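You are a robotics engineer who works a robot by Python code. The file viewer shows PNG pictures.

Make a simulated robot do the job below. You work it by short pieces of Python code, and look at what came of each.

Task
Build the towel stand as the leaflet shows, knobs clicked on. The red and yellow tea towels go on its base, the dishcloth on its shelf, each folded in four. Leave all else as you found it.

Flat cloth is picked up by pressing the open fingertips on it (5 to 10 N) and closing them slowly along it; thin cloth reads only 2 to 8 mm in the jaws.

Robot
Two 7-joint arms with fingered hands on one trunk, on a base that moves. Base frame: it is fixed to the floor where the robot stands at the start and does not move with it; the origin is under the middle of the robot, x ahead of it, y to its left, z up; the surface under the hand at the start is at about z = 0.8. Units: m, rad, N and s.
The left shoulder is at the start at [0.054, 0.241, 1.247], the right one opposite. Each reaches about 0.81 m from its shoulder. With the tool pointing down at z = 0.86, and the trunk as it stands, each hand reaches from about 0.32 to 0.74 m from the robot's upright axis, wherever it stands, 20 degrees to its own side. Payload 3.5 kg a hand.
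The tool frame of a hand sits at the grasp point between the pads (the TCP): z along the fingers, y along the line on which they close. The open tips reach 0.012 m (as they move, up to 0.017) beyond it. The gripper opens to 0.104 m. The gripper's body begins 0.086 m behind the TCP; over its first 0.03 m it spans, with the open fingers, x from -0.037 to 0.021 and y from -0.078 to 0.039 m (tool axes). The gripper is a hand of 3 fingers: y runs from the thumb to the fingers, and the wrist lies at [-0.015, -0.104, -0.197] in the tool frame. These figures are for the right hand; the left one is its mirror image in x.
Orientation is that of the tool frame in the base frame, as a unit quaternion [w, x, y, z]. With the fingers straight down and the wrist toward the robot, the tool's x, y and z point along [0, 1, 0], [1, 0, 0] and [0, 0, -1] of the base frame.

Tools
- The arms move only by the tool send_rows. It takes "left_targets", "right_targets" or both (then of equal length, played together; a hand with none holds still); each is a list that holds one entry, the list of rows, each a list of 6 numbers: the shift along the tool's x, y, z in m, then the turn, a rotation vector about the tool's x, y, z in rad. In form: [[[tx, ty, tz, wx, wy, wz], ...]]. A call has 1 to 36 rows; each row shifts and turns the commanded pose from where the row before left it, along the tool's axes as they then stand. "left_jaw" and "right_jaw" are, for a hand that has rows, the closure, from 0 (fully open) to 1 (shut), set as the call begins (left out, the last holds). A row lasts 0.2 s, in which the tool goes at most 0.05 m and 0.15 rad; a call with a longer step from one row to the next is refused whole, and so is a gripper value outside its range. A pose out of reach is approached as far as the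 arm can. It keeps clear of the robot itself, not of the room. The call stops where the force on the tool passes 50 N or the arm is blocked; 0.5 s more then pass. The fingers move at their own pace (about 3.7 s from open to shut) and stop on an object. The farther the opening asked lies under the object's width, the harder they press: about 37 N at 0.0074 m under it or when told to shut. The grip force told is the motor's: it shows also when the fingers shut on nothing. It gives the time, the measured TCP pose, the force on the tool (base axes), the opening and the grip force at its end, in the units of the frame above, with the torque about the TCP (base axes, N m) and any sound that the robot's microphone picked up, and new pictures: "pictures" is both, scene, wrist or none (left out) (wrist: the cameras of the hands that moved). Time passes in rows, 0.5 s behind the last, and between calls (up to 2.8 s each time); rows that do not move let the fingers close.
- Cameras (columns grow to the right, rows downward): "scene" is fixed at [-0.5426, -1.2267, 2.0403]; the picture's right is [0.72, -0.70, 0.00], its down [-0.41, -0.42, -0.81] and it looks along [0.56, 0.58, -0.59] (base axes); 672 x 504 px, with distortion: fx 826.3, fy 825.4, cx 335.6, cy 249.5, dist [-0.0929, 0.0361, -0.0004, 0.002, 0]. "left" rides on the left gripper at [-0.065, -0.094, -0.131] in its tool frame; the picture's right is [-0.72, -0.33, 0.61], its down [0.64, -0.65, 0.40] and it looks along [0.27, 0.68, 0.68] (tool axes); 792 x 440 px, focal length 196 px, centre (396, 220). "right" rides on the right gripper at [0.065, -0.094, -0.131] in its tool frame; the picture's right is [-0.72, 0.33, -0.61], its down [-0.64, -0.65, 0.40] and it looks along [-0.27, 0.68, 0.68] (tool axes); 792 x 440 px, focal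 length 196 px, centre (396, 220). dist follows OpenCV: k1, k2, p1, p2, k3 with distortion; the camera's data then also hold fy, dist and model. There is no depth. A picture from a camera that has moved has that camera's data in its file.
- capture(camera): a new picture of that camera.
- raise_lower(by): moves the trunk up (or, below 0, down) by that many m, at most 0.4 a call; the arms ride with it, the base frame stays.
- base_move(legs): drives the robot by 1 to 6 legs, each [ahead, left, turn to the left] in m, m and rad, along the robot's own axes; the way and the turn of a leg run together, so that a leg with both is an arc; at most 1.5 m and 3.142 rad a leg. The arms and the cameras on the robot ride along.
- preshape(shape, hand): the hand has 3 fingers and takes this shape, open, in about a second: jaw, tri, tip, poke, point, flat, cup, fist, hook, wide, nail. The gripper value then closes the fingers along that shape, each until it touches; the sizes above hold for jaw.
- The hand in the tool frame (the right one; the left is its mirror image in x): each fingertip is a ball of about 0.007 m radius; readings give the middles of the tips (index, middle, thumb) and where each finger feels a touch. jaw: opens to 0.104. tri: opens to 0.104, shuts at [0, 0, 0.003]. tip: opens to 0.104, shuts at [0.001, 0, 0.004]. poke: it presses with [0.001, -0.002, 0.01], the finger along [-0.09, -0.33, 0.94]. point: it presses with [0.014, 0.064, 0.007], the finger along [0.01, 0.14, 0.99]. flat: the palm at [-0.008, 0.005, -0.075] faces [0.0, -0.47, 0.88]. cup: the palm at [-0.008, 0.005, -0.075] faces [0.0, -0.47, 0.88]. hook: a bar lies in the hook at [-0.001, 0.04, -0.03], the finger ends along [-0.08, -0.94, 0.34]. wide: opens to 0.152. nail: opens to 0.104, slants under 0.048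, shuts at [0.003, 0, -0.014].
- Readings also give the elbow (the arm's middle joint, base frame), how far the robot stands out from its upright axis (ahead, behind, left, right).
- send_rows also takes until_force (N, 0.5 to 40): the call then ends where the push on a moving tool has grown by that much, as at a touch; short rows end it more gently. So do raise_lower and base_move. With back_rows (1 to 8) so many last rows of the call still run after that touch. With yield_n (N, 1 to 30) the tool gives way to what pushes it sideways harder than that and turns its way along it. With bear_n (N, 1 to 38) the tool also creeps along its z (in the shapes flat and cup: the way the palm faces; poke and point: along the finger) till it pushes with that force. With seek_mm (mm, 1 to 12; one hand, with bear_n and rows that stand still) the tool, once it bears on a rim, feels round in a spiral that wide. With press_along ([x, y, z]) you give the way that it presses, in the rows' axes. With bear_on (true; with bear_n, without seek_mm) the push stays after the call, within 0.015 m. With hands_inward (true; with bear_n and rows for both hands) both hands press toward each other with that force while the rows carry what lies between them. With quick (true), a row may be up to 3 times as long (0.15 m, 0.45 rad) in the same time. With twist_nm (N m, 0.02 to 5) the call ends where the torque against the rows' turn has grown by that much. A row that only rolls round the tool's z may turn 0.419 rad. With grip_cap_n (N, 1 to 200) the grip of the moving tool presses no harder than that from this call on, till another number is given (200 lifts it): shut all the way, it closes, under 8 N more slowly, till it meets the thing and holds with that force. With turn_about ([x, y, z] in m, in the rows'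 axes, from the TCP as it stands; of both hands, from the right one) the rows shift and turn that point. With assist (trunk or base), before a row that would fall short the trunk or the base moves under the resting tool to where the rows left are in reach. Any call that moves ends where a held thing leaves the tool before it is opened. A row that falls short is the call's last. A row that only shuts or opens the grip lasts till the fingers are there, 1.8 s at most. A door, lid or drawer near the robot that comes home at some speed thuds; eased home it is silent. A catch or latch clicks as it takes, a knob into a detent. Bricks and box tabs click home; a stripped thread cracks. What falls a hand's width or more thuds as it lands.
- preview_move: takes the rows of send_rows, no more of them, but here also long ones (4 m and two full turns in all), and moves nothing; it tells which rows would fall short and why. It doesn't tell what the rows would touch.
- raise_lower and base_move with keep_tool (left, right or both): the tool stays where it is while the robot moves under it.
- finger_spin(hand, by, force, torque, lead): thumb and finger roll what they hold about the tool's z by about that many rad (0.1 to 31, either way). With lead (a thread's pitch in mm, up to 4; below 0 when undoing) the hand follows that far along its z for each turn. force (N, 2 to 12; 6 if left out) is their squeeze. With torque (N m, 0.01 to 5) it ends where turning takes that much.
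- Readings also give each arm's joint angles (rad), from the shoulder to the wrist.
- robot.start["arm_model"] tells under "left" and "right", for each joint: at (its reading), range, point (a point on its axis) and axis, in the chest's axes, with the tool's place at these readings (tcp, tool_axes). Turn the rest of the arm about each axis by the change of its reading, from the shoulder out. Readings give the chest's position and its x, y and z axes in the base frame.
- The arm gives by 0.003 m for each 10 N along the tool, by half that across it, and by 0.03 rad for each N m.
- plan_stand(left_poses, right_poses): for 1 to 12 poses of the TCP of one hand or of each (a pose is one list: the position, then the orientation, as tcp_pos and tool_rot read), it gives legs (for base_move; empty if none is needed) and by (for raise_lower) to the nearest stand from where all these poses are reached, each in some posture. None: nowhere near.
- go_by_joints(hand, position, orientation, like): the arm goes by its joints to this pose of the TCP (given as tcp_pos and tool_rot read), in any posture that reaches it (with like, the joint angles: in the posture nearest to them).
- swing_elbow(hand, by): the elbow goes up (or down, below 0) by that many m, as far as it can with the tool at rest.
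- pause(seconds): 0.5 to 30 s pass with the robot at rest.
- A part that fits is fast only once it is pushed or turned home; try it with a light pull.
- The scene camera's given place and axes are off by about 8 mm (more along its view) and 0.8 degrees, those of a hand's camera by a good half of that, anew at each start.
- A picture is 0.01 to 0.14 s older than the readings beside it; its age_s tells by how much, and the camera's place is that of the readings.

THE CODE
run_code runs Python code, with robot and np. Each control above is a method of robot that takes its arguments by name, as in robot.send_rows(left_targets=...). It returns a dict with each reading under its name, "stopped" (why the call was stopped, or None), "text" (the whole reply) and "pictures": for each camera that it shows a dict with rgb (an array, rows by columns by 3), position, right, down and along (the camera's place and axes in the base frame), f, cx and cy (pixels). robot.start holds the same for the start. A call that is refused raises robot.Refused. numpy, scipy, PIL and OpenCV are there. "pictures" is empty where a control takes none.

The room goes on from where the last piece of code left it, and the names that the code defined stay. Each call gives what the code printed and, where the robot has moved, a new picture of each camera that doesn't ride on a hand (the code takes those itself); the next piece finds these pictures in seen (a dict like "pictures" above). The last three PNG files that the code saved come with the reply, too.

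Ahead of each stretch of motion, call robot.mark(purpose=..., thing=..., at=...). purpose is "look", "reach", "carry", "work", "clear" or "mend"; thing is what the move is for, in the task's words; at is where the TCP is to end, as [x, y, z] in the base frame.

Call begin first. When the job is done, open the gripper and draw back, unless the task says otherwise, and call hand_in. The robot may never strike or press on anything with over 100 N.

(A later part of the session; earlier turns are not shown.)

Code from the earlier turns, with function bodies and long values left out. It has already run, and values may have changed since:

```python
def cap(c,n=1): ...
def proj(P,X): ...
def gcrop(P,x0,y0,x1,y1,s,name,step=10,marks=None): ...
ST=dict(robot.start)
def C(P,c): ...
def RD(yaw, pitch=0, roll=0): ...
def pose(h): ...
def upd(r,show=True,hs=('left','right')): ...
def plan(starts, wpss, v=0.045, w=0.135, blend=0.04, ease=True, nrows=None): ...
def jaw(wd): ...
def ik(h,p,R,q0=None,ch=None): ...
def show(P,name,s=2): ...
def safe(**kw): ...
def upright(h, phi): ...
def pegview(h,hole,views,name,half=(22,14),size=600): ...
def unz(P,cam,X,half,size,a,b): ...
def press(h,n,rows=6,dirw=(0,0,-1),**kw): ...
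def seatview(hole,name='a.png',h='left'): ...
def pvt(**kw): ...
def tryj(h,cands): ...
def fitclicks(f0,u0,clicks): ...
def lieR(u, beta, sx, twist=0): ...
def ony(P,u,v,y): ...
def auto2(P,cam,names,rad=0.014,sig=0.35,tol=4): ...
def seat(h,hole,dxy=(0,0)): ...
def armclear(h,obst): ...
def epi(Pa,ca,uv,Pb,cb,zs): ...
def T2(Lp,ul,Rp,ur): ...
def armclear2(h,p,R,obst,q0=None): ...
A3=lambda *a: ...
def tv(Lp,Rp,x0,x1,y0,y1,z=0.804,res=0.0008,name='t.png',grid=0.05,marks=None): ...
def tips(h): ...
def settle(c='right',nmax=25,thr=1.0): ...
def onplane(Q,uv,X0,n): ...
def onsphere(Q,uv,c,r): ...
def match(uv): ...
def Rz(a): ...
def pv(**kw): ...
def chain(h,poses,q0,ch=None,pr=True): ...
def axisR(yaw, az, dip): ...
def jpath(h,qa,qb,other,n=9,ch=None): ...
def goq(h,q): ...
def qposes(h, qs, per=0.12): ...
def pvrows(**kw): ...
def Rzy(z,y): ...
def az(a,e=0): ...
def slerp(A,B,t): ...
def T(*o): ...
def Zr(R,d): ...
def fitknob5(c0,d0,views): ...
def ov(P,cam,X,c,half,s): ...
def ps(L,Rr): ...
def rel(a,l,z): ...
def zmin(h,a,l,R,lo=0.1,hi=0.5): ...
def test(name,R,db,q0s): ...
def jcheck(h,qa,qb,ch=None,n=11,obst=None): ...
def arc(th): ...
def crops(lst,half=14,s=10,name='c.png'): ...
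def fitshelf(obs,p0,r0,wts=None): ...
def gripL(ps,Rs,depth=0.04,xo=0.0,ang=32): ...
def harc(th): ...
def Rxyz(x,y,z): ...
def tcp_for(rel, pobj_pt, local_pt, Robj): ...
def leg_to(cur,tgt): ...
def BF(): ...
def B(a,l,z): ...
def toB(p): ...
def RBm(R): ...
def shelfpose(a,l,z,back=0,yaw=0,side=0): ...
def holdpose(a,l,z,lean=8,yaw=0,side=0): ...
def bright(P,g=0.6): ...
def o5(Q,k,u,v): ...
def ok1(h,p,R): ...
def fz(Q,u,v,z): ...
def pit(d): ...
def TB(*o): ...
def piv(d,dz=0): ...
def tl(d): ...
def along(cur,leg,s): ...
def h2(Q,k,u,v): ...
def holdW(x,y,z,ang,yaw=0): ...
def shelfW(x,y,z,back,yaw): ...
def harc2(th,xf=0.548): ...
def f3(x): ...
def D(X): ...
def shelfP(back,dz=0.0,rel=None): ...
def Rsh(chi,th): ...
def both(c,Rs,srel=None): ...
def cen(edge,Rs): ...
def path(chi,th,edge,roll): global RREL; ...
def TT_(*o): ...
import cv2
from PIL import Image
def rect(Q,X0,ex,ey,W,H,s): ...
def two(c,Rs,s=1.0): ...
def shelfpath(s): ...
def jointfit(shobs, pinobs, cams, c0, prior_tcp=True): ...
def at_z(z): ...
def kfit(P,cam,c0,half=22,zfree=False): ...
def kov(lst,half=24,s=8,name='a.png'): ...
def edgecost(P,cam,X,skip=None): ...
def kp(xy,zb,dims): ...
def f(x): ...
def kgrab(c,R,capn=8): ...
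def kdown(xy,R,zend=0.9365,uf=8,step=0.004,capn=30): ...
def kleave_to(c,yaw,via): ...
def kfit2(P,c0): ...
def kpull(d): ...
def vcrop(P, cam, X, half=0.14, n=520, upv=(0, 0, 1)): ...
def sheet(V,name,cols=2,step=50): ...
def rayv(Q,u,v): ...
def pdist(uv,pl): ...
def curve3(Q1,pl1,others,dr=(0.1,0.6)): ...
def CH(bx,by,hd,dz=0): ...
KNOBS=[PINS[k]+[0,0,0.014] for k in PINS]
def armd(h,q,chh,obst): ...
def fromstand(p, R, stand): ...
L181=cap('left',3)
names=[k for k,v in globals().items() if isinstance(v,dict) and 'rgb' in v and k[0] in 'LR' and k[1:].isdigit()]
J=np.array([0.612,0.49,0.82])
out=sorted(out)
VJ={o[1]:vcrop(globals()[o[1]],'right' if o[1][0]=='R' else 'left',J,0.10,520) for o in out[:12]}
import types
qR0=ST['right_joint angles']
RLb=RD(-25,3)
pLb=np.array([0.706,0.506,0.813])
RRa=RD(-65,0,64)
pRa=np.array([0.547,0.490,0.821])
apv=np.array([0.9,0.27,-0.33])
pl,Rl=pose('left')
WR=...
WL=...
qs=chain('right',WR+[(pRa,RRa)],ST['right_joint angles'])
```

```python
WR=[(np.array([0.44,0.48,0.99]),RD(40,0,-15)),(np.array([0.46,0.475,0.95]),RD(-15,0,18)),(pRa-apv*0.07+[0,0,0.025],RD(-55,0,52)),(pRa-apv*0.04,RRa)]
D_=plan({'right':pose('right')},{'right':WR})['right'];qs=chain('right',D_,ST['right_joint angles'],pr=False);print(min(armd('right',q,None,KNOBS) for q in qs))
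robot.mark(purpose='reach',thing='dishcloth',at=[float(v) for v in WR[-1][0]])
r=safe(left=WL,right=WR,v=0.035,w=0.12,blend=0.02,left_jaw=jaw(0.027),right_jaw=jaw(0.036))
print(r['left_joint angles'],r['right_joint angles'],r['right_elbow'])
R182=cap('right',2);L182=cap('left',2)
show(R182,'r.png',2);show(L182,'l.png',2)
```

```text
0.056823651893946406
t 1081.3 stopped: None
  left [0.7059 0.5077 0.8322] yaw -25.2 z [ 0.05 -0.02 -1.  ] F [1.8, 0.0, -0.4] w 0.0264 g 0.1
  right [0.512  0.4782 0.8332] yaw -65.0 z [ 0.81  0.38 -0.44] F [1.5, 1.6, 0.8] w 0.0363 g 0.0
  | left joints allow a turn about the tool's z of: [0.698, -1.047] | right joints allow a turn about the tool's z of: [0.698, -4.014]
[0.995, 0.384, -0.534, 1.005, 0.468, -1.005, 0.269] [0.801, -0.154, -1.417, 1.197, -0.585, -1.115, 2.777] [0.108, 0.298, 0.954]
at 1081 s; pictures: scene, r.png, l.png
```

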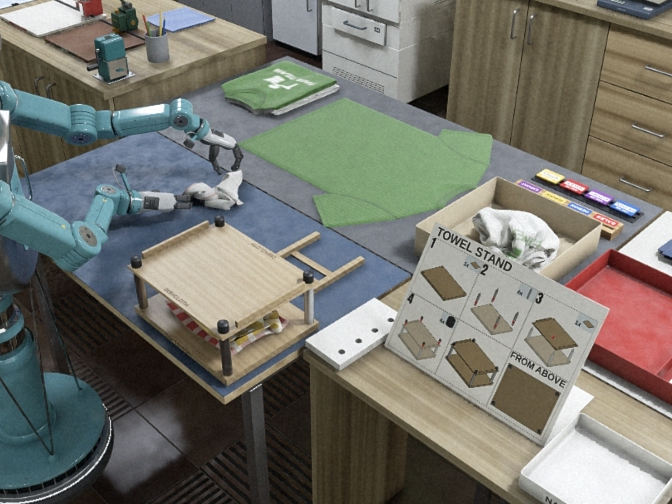

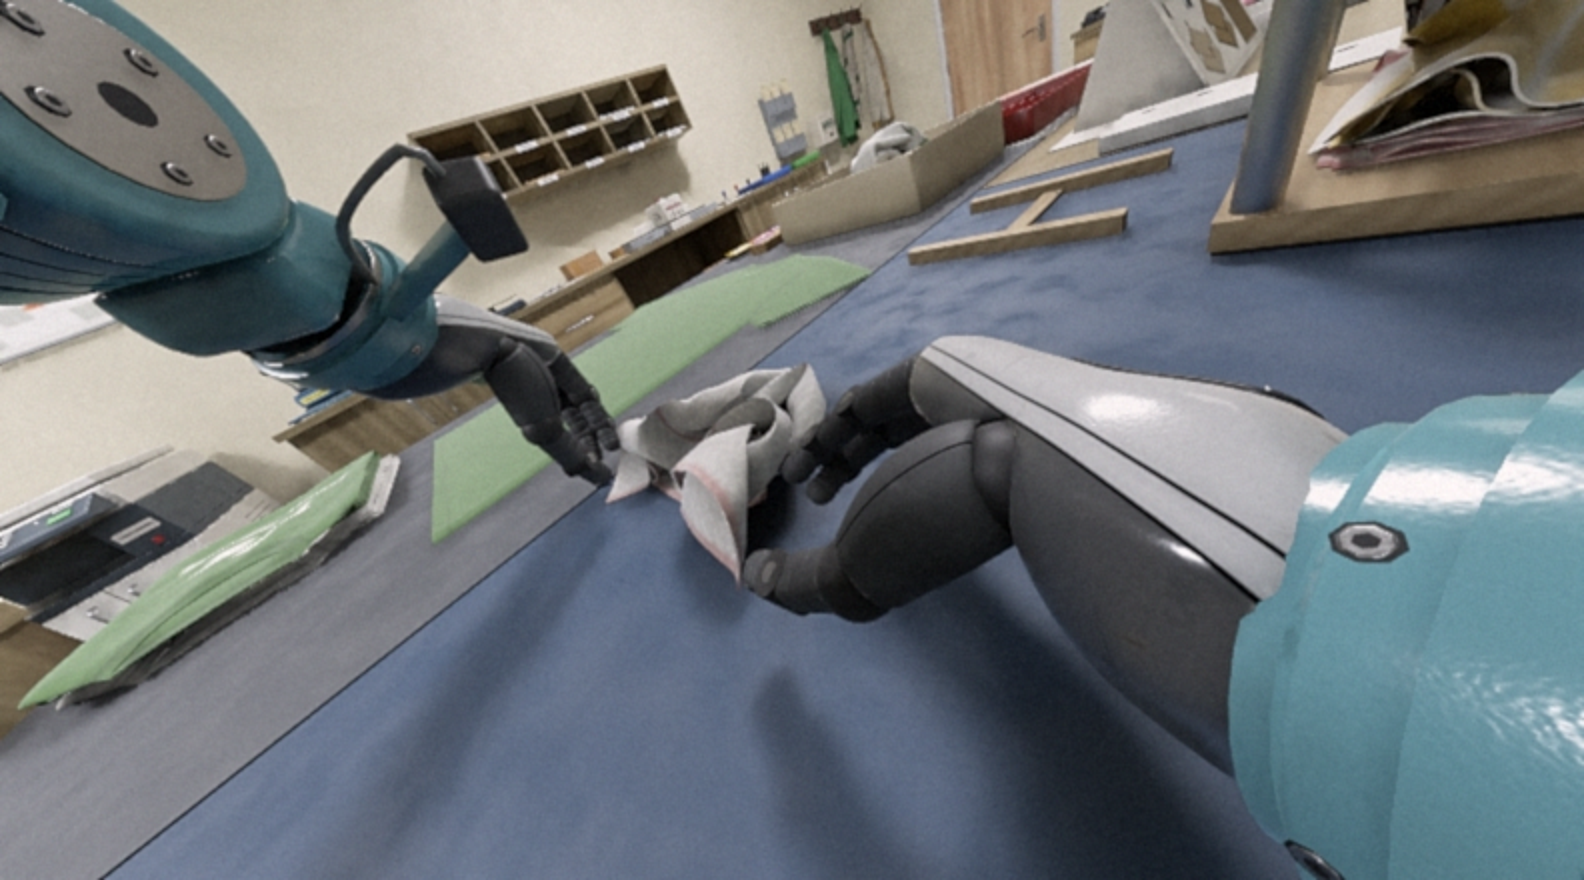

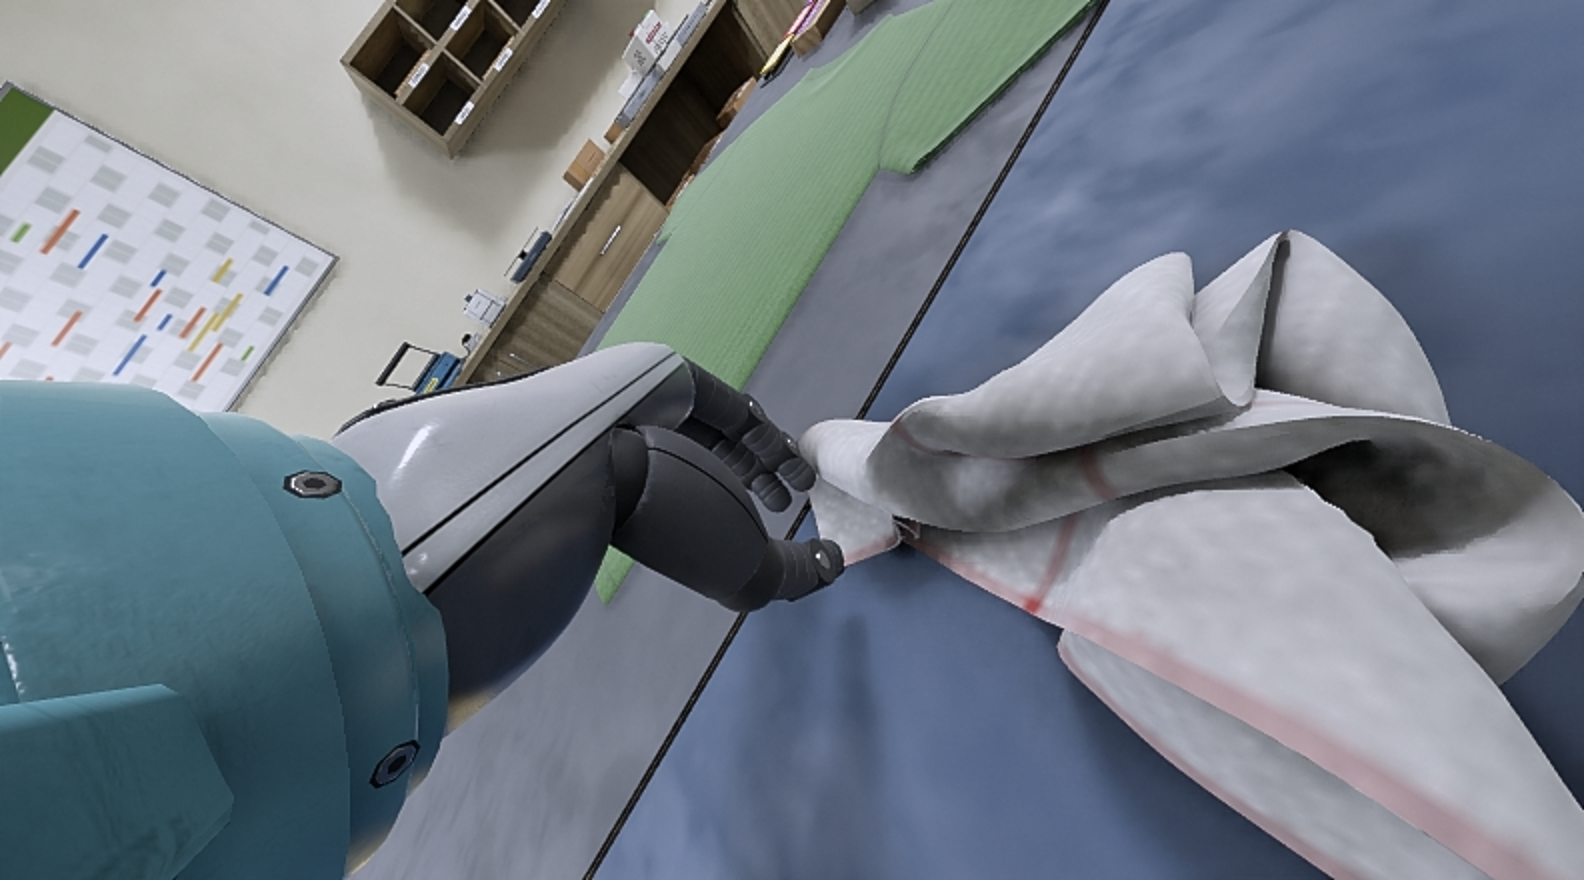

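```python
def tipsat(h,p,R): return [np.array(p)+R@np.array(t) for t in ST[h+'_fingertips']]
def ovl(P,cam,pts,box,s,name,rad=0.007,br=False):
    Q=C(P,cam);x0,y0,x1,y1=box
    a=np.array(Image.fromarray(P['rgb']).crop(box).resize(((x1-x0)*s,(y1-y0)*s),Image.BICUBIC))
    if br: a=(255*(a/255.)**0.65).astype(np.uint8)
    a=a.copy()
    for X in pts:
        u,v=proj(Q,X)[0][0];z=(np.array(X)-Q['position'])@Q['along']
        cv2.circle(a,(int((u-x0+.5)*s),int((v-y0+.5)*s)),max(2,int(rad*Q['f']/z*s)),(255,0,255),1)
    Image.fromarray(a).save(name)
tl_=tipsat('left',pLb,RLb);tr_=tipsat('right',pRa,RRa);print(np.round(tl_,4),np.round(tr_,4))
ovl(L182,'left',tl_,(370,190,480,310),8,'a.png');ovl(R182,'right',tl_+tr_,(280,180,430,320),7,'b.png',br=True)
Q=C(L182,'left');Qr=C(R182,'right')
print('A',T((Qr,370.5,292.5),(C(L181,'left'),596.5,353)),'B',T((Qr,303.5,251),(C(L181,'left'),433,265.5)))
```

```text
[[0.7216 0.492  0.8102]
 [0.7293 0.5078 0.8093]
 [0.6866 0.5145 0.8087]] [[0.563  0.4703 0.8245]
 [0.556  0.4666 0.8096]
 [0.538  0.5152 0.8202]]
A (array([0.532, 0.51 , 0.805]), [[-0.7, 0.7], [0.7, -0.9]]) B (array([0.704, 0.526, 0.799]), [[0.5, -0.3], [-0.3, 0.5]])
at 1081 s; pictures: a.png, b.png
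```

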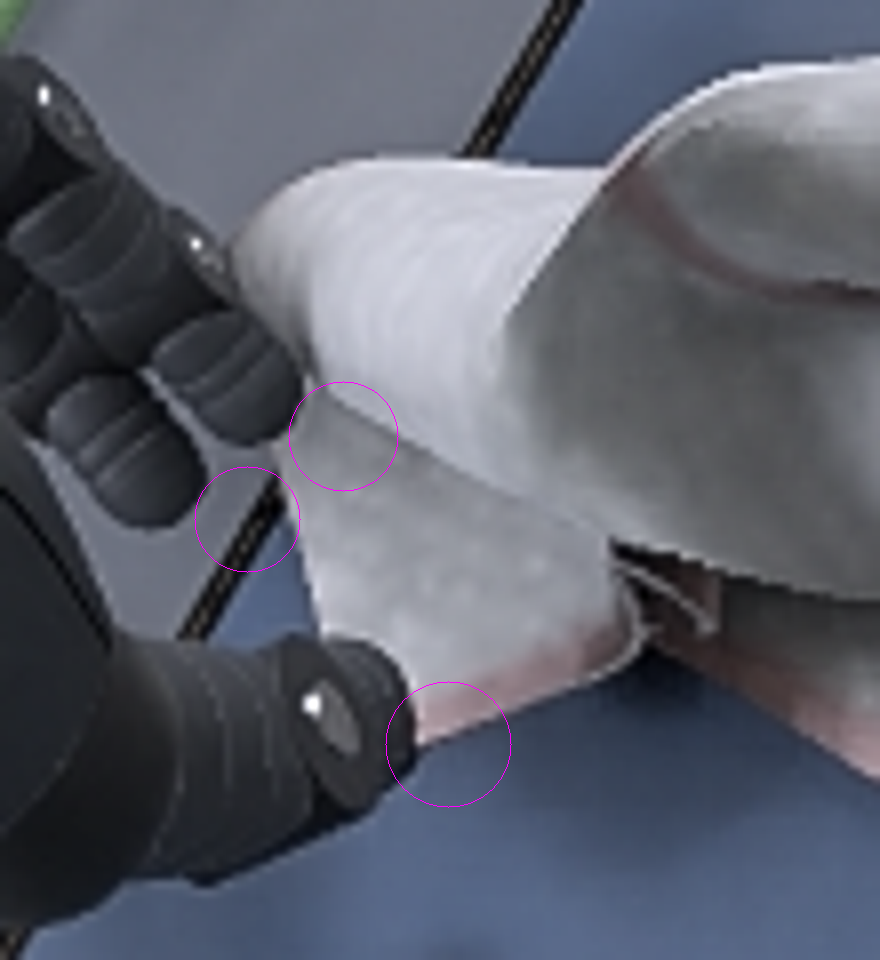

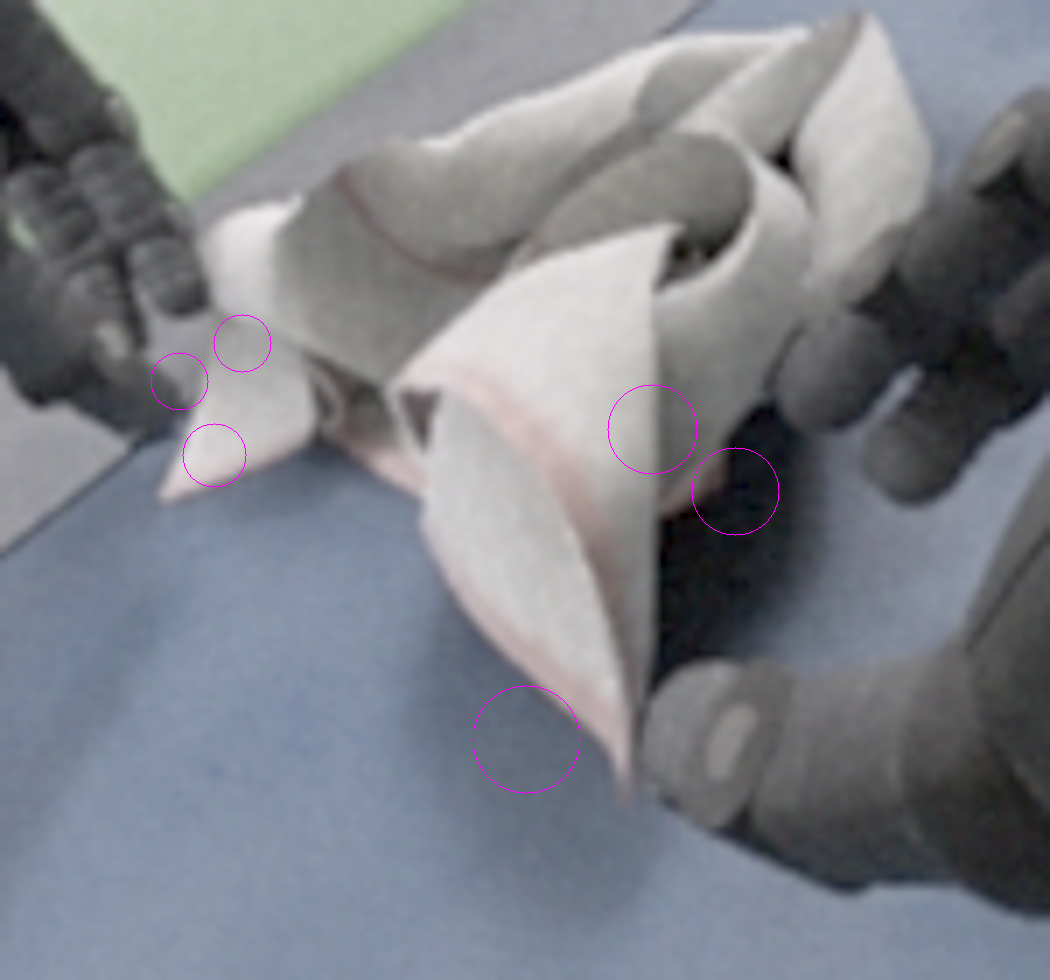

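```python
pLb=np.array([0.7075,0.504,0.8145])
robot.mark(purpose='reach',thing='dishcloth',at=[float(v) for v in pRa])
pl,Rl=pose('left')
r=safe(left=[((pl+pLb)/2,RLb),(pLb,RLb)],right=[(pRa-apv*0.018+[0,0.002,0],RRa),(pRa,RRa)],v=0.012)
print(r['right_joint angles'])
R183=cap('right',2);L183=cap('left',2)
ovl(L183,'left',[],(370,190,480,310),8,'a.png',br=True);ovl(R183,'right',[],(280,180,450,330),7,'b.png',br=True);show(L183,'l.png',2)
```

```text
t 1082.8 stopped: None
  left [0.7073 0.5044 0.8141] yaw -24.9 z [ 0.04 -0.02 -1.  ] F [1.9, 0.7, -0.6] w 0.0264 g 0.0
  right [0.5469 0.4904 0.8211] yaw -65.0 z [ 0.82  0.38 -0.43] F [0.8, 2.1, 1.6] w 0.0363 g 0.0
  | left joints allow a turn about the tool's z of: [0.524, -1.047] | right joints allow a turn about the tool's z of: [0.0, -1.047]
[0.841, -0.309, -1.403, 0.876, -0.632, -0.976, 2.878]
at 1083 s; pictures: scene, a.png, b.png, l.png
```

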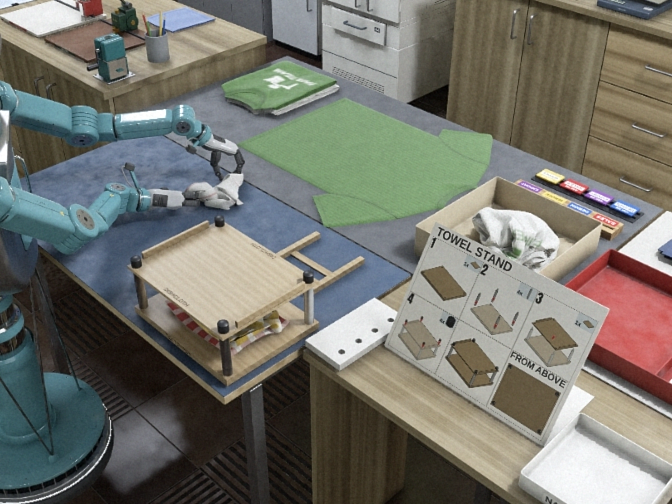

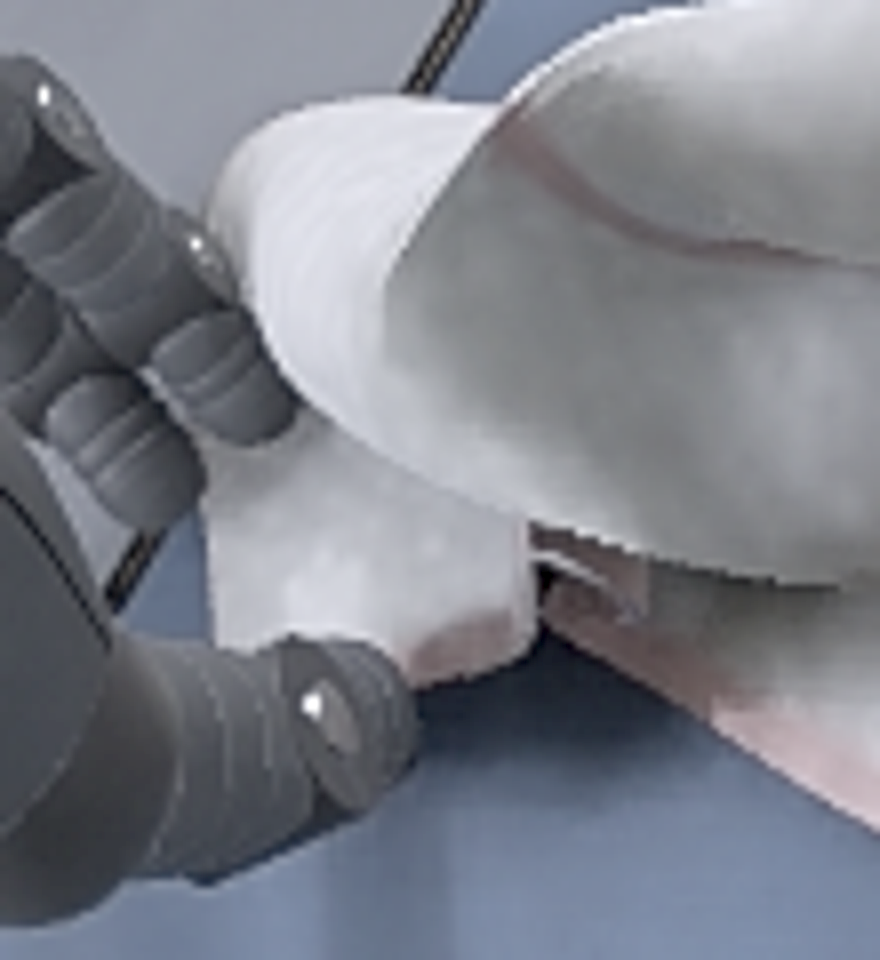

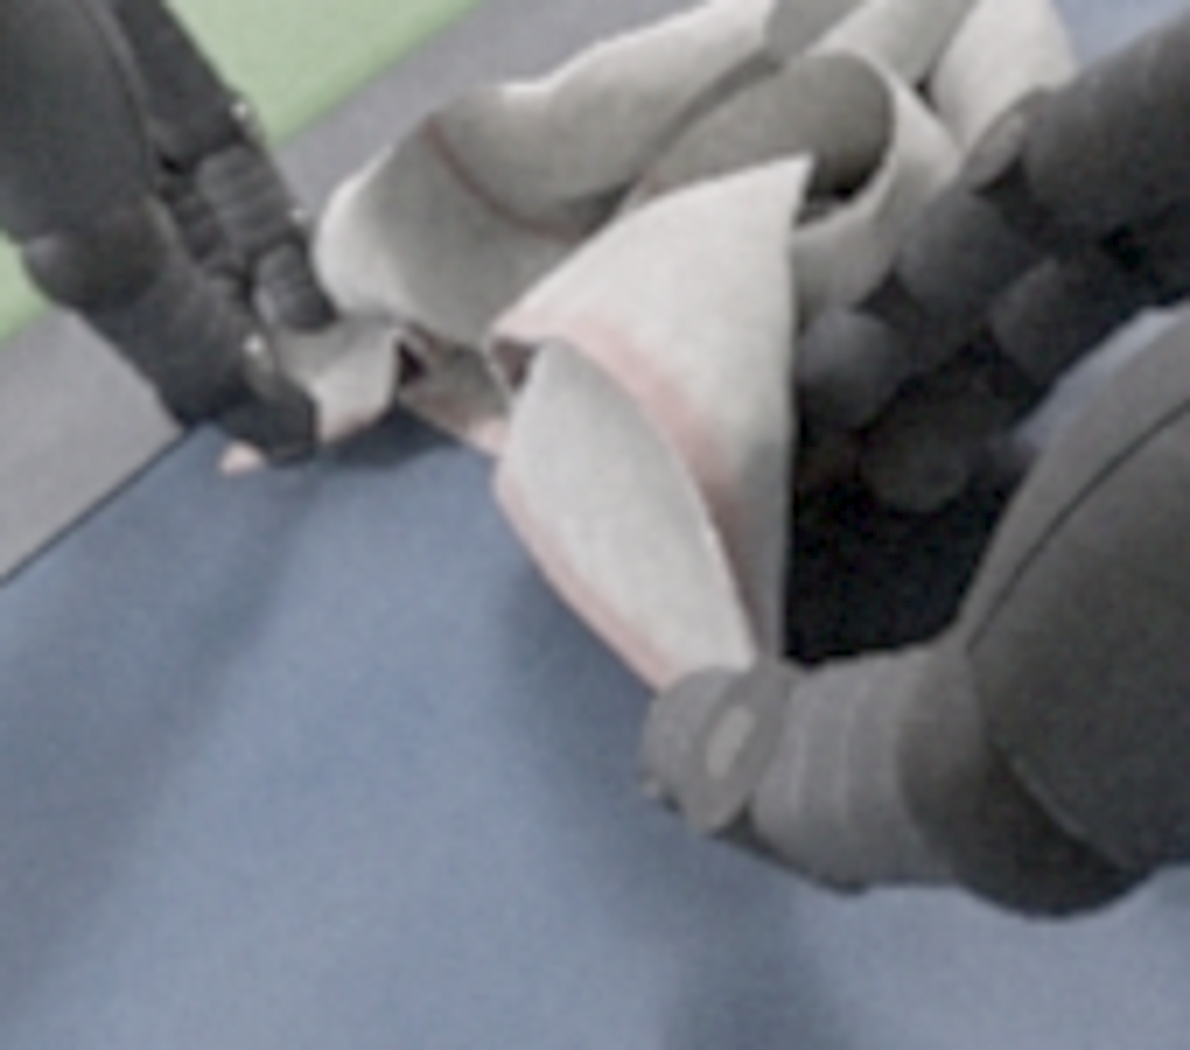

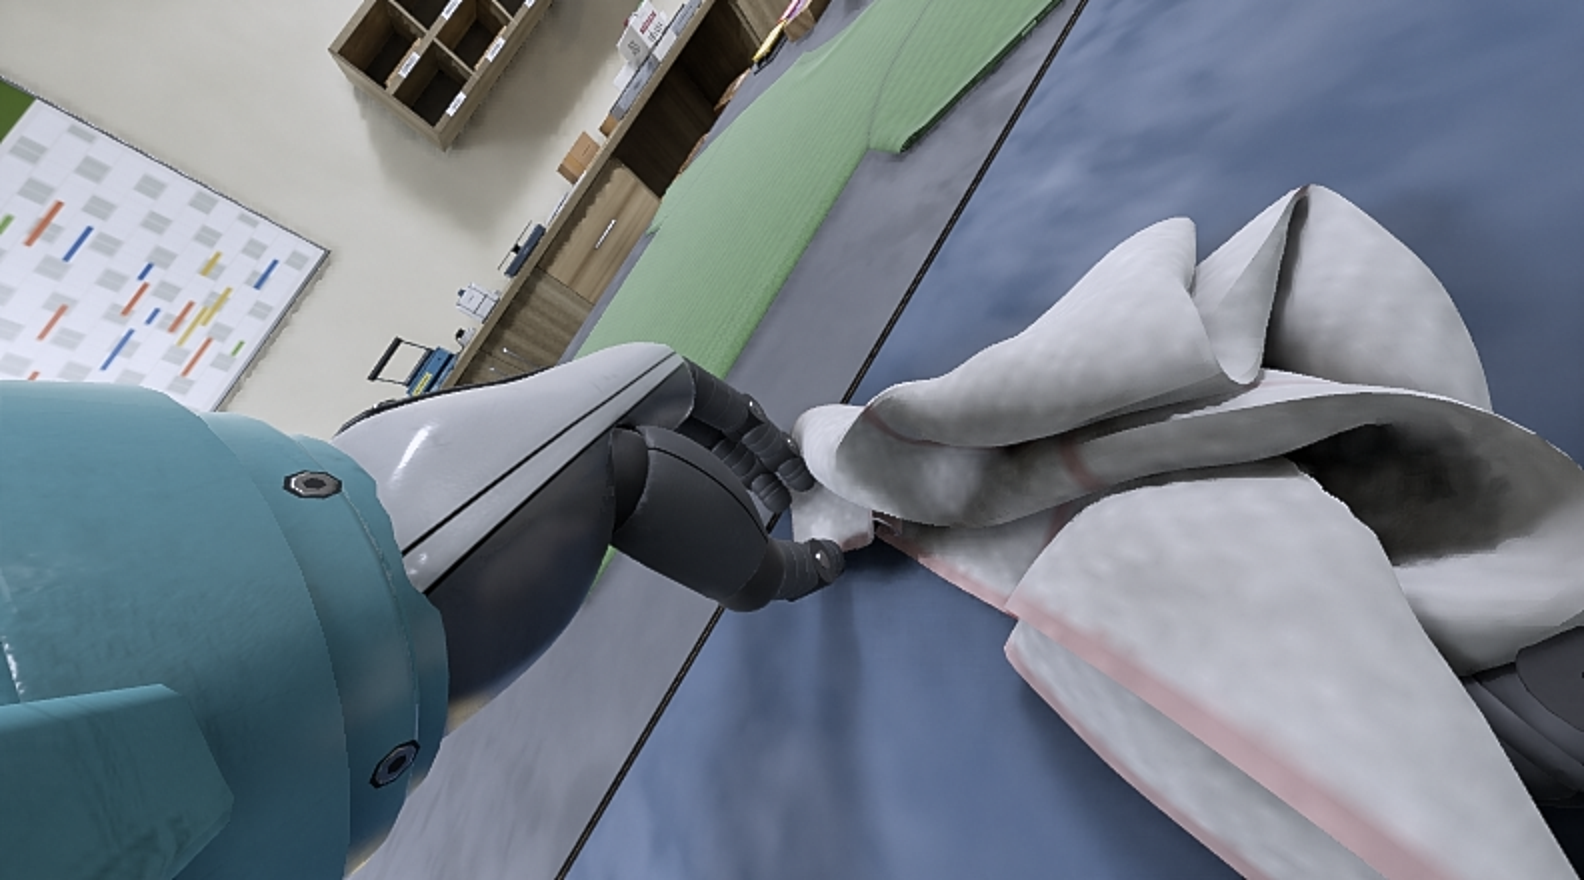

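```python
robot.mark(purpose='reach',thing='dishcloth',at=[float(v) for v in pLb])
r=press('left',8,rows=4,grip_cap_n=28)
r=press('left',8,rows=7,left_jaw=1.0)
print(r['left_fingertips'])
r=upd(robot.send_rows(right_targets=[[[0.]*6]],right_jaw=1.0,grip_cap_n=28),True,('right',));print(r['right_fingertips'])
R184=cap('right',2);L184=cap('left',2)
ovl(L184,'left',[],(370,190,480,310),8,'a.png',br=True);ovl(R184,'right',[],(280,180,450,330),7,'b.png',br=True)
```

```text
t 1083.9 stopped: None
  left [0.7079 0.5039 0.8124] yaw -24.9 z [ 0.04 -0.02 -1.  ] F [0.8, 1.7, 8.4] w 0.0273 g 0.0
  | left_mean force: [1.32, 1.31, 4.67] | left_touch: [-, -, [-0.0039, -0.0248, 0.0122]] | right_mean force: [1.05, 1.81, 1.19] | left joints allow a turn about the tool's z of: [0.524, -0.873]
t 1087.3 stopped: None
  left [0.7081 0.5036 0.8113] yaw -24.9 z [ 0.05 -0.02 -1.  ] F [0.8, 1.4, 8.2] w 0.0 g 28.3
  | left_mean force: [0.73, 1.27, 7.25] | right_mean force: [1.11, 1.87, 1.26] | left joints allow a turn about the tool's z of: [0.524, -0.873]
[[-0.0054, 0.002, 0.004], [0.0108, -0.002, 0.003], [0.0021, -0.0009, 0.0017]]
t 1090.2 stopped: None
  right [0.5467 0.4905 0.8211] yaw -65.0 z [ 0.82  0.38 -0.43] F [1.3, 1.5, 1.1] w 0.0 g 28.1
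  | left_mean force: [0.76, 1.41, 8.1] | right_mean force: [1.13, 1.89, 1.26] | right joints allow a turn about the tool's z of: [0.0, -1.047]
[[0.0063, 0.002, 0.0043], [-0.01, 0.0005, 0.0043], [-0.0003, -0.004, 0.003]]
at 1090 s; pictures: scene, a.png, b.png
```

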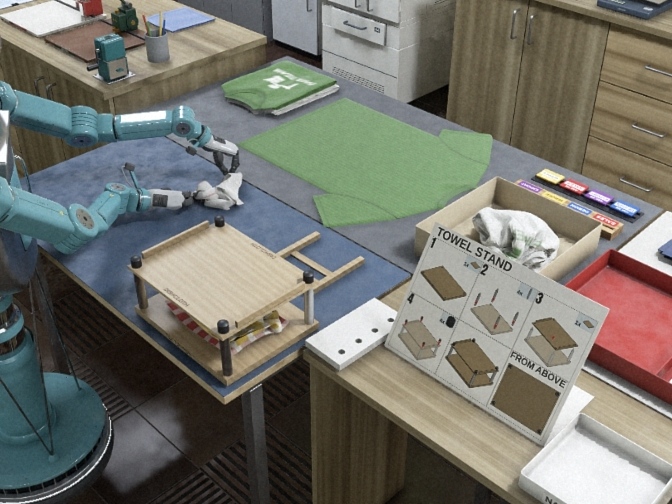

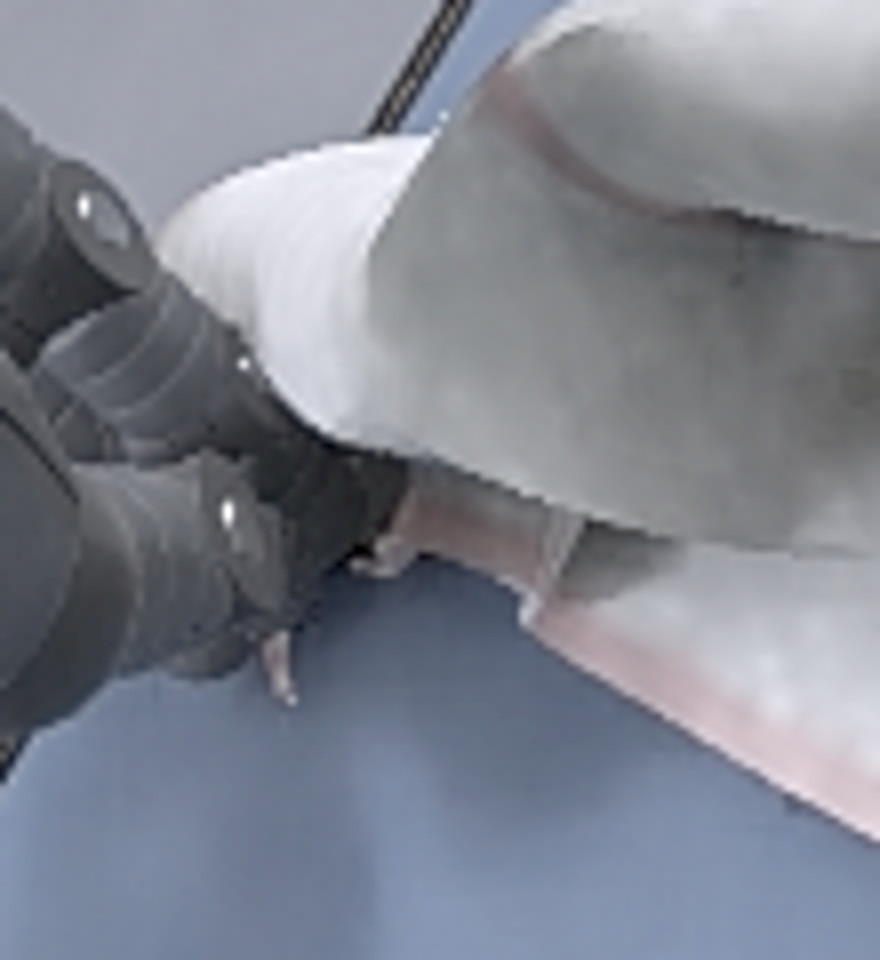

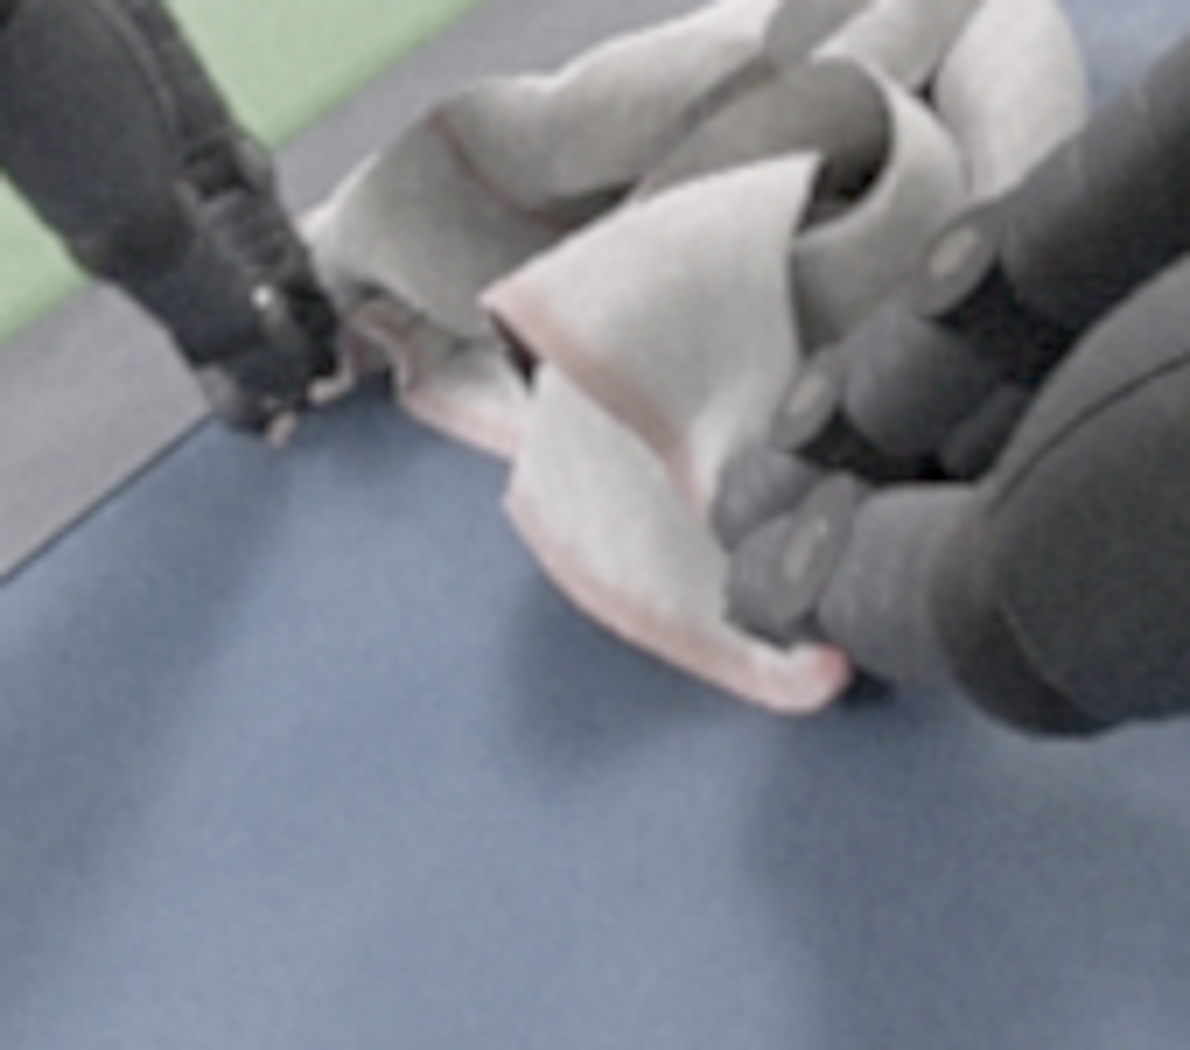

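```python
pl,Rl=pose('left');pr,Rr=pose('right')
robot.mark(purpose='work',thing='dishcloth',at=[0.70,0.515,0.88])
r=safe(left=[(pl+[0,0.002,0.02],Rl),(np.array([0.70,0.515,0.885]),RD(-30,3,-5))],right=[(pr+[-0.006,0,0.018],Rr),(np.array([0.51,0.495,0.89]),RD(-65,0,52))],v=0.018,w=0.08)
print(r['left_fingertips'],r['right_fingertips'],r['right_joint angles'])
R185=cap('right',2);L185=cap('left',2)
show(R185,'r.png',2);show(L185,'l.png',2)
```

```text
t 1092.0 stopped: None
  left [0.6996 0.5153 0.8801] yaw -29.9 z [-0.01 -0.09 -1.  ] F [1.5, 1.1, -1.3] w 0.0 g 3.2
  right [0.5097 0.4947 0.89  ] yaw -65.1 z [ 0.72  0.33 -0.61] F [1.2, 1.4, 0.3] w 0.0 g 27.6
  | left joints allow a turn about the tool's z of: [0.698, -1.396] | right joints allow a turn about the tool's z of: [1.047, -2.967]
[[-0.0075, 0.0022, 0.0037], [0.0125, 0.0025, 0.0033], [0.0023, -0.0039, 0.0017]] [[0.0063, 0.002, 0.0043], [-0.01, 0.0005, 0.0043], [-0.0003, -0.004, 0.003]] [1.045, -0.204, -1.494, 1.342, -0.161, -1.414, 2.562]
at 1092 s; pictures: scene, r.png, l.png
```

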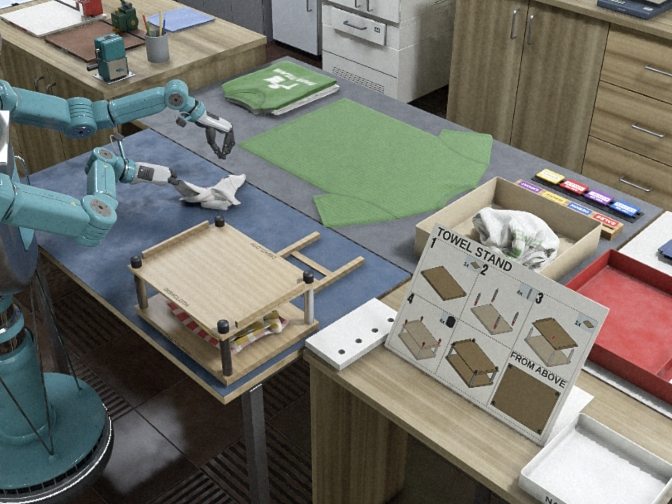

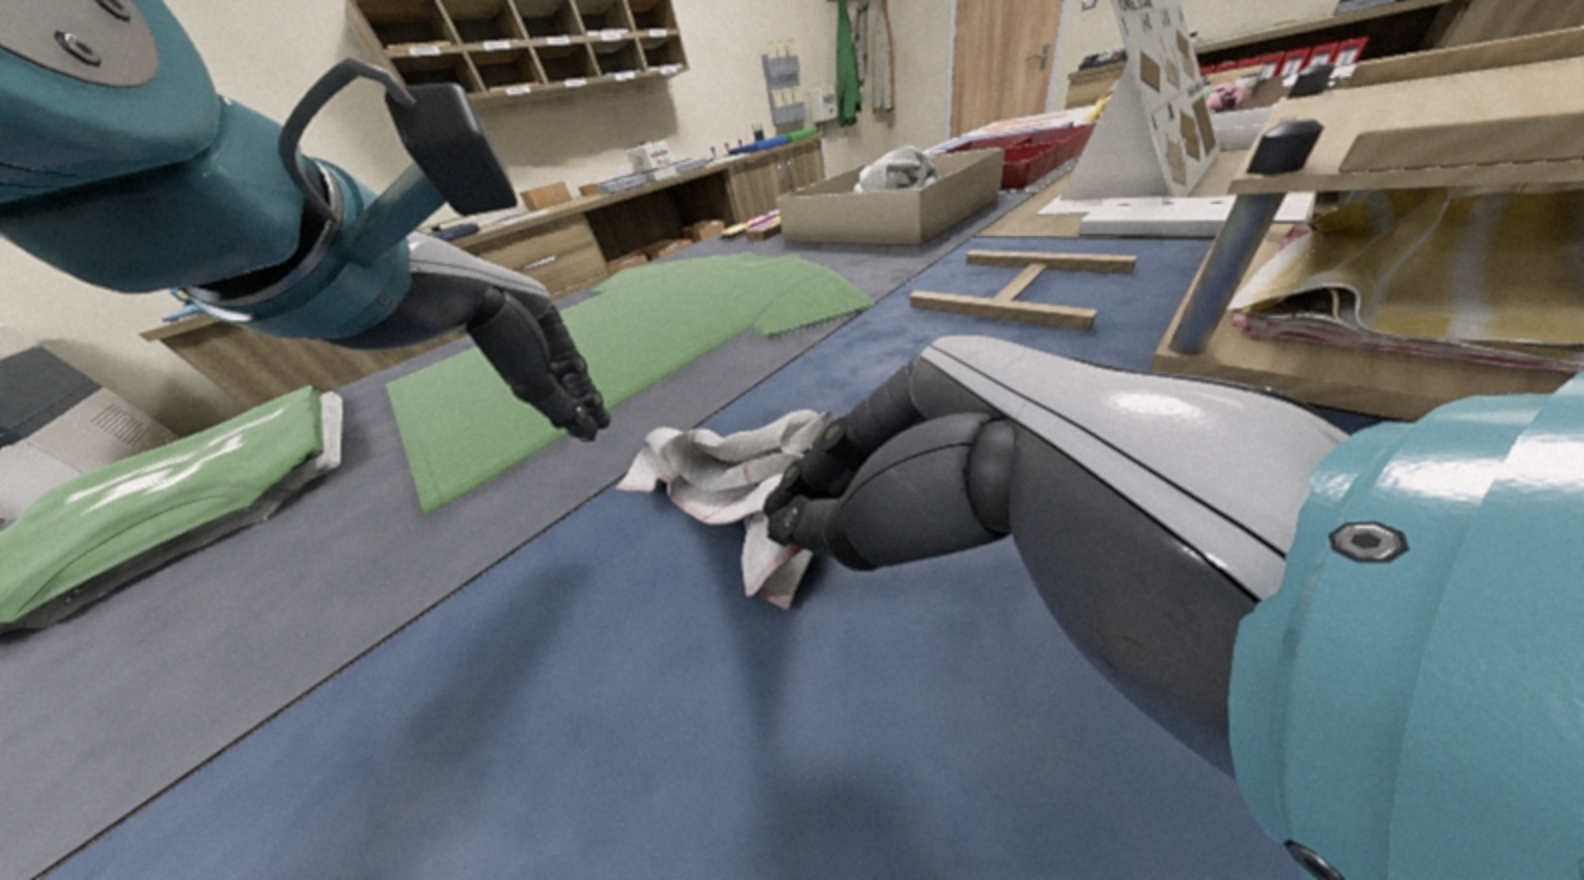

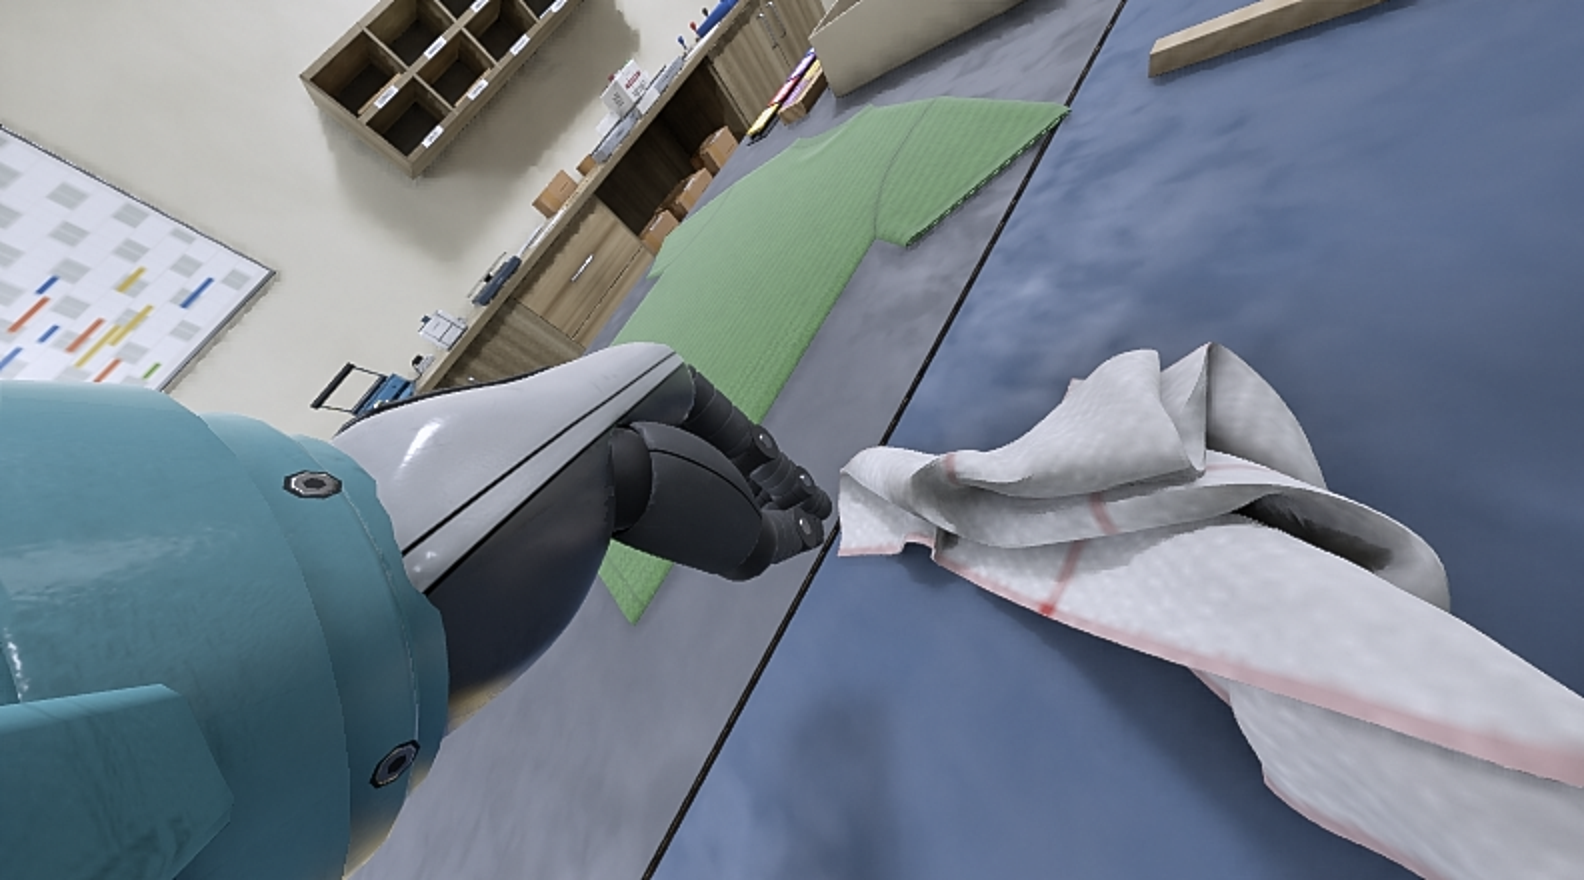

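```python
S185=cap('scene',3);gcrop(S185,150,140,260,220,12,'s.png',10)
gcrop(L185,405,205,520,310,10,'a.png',10);gcrop(bright(R185) if isinstance(bright(R185),dict) else R185,295,195,430,315,8,'b.png',10)
Q=C(L185,'left');Qr=C(R185,'right')
print('B',T((Q,419,277),(Qr,308,244)))
```

```text
B (array([0.727, 0.524, 0.798]), [[-0.6, 0.7], [0.7, -0.3]])
at 1092 s; pictures: s.png, a.png, b.png
```

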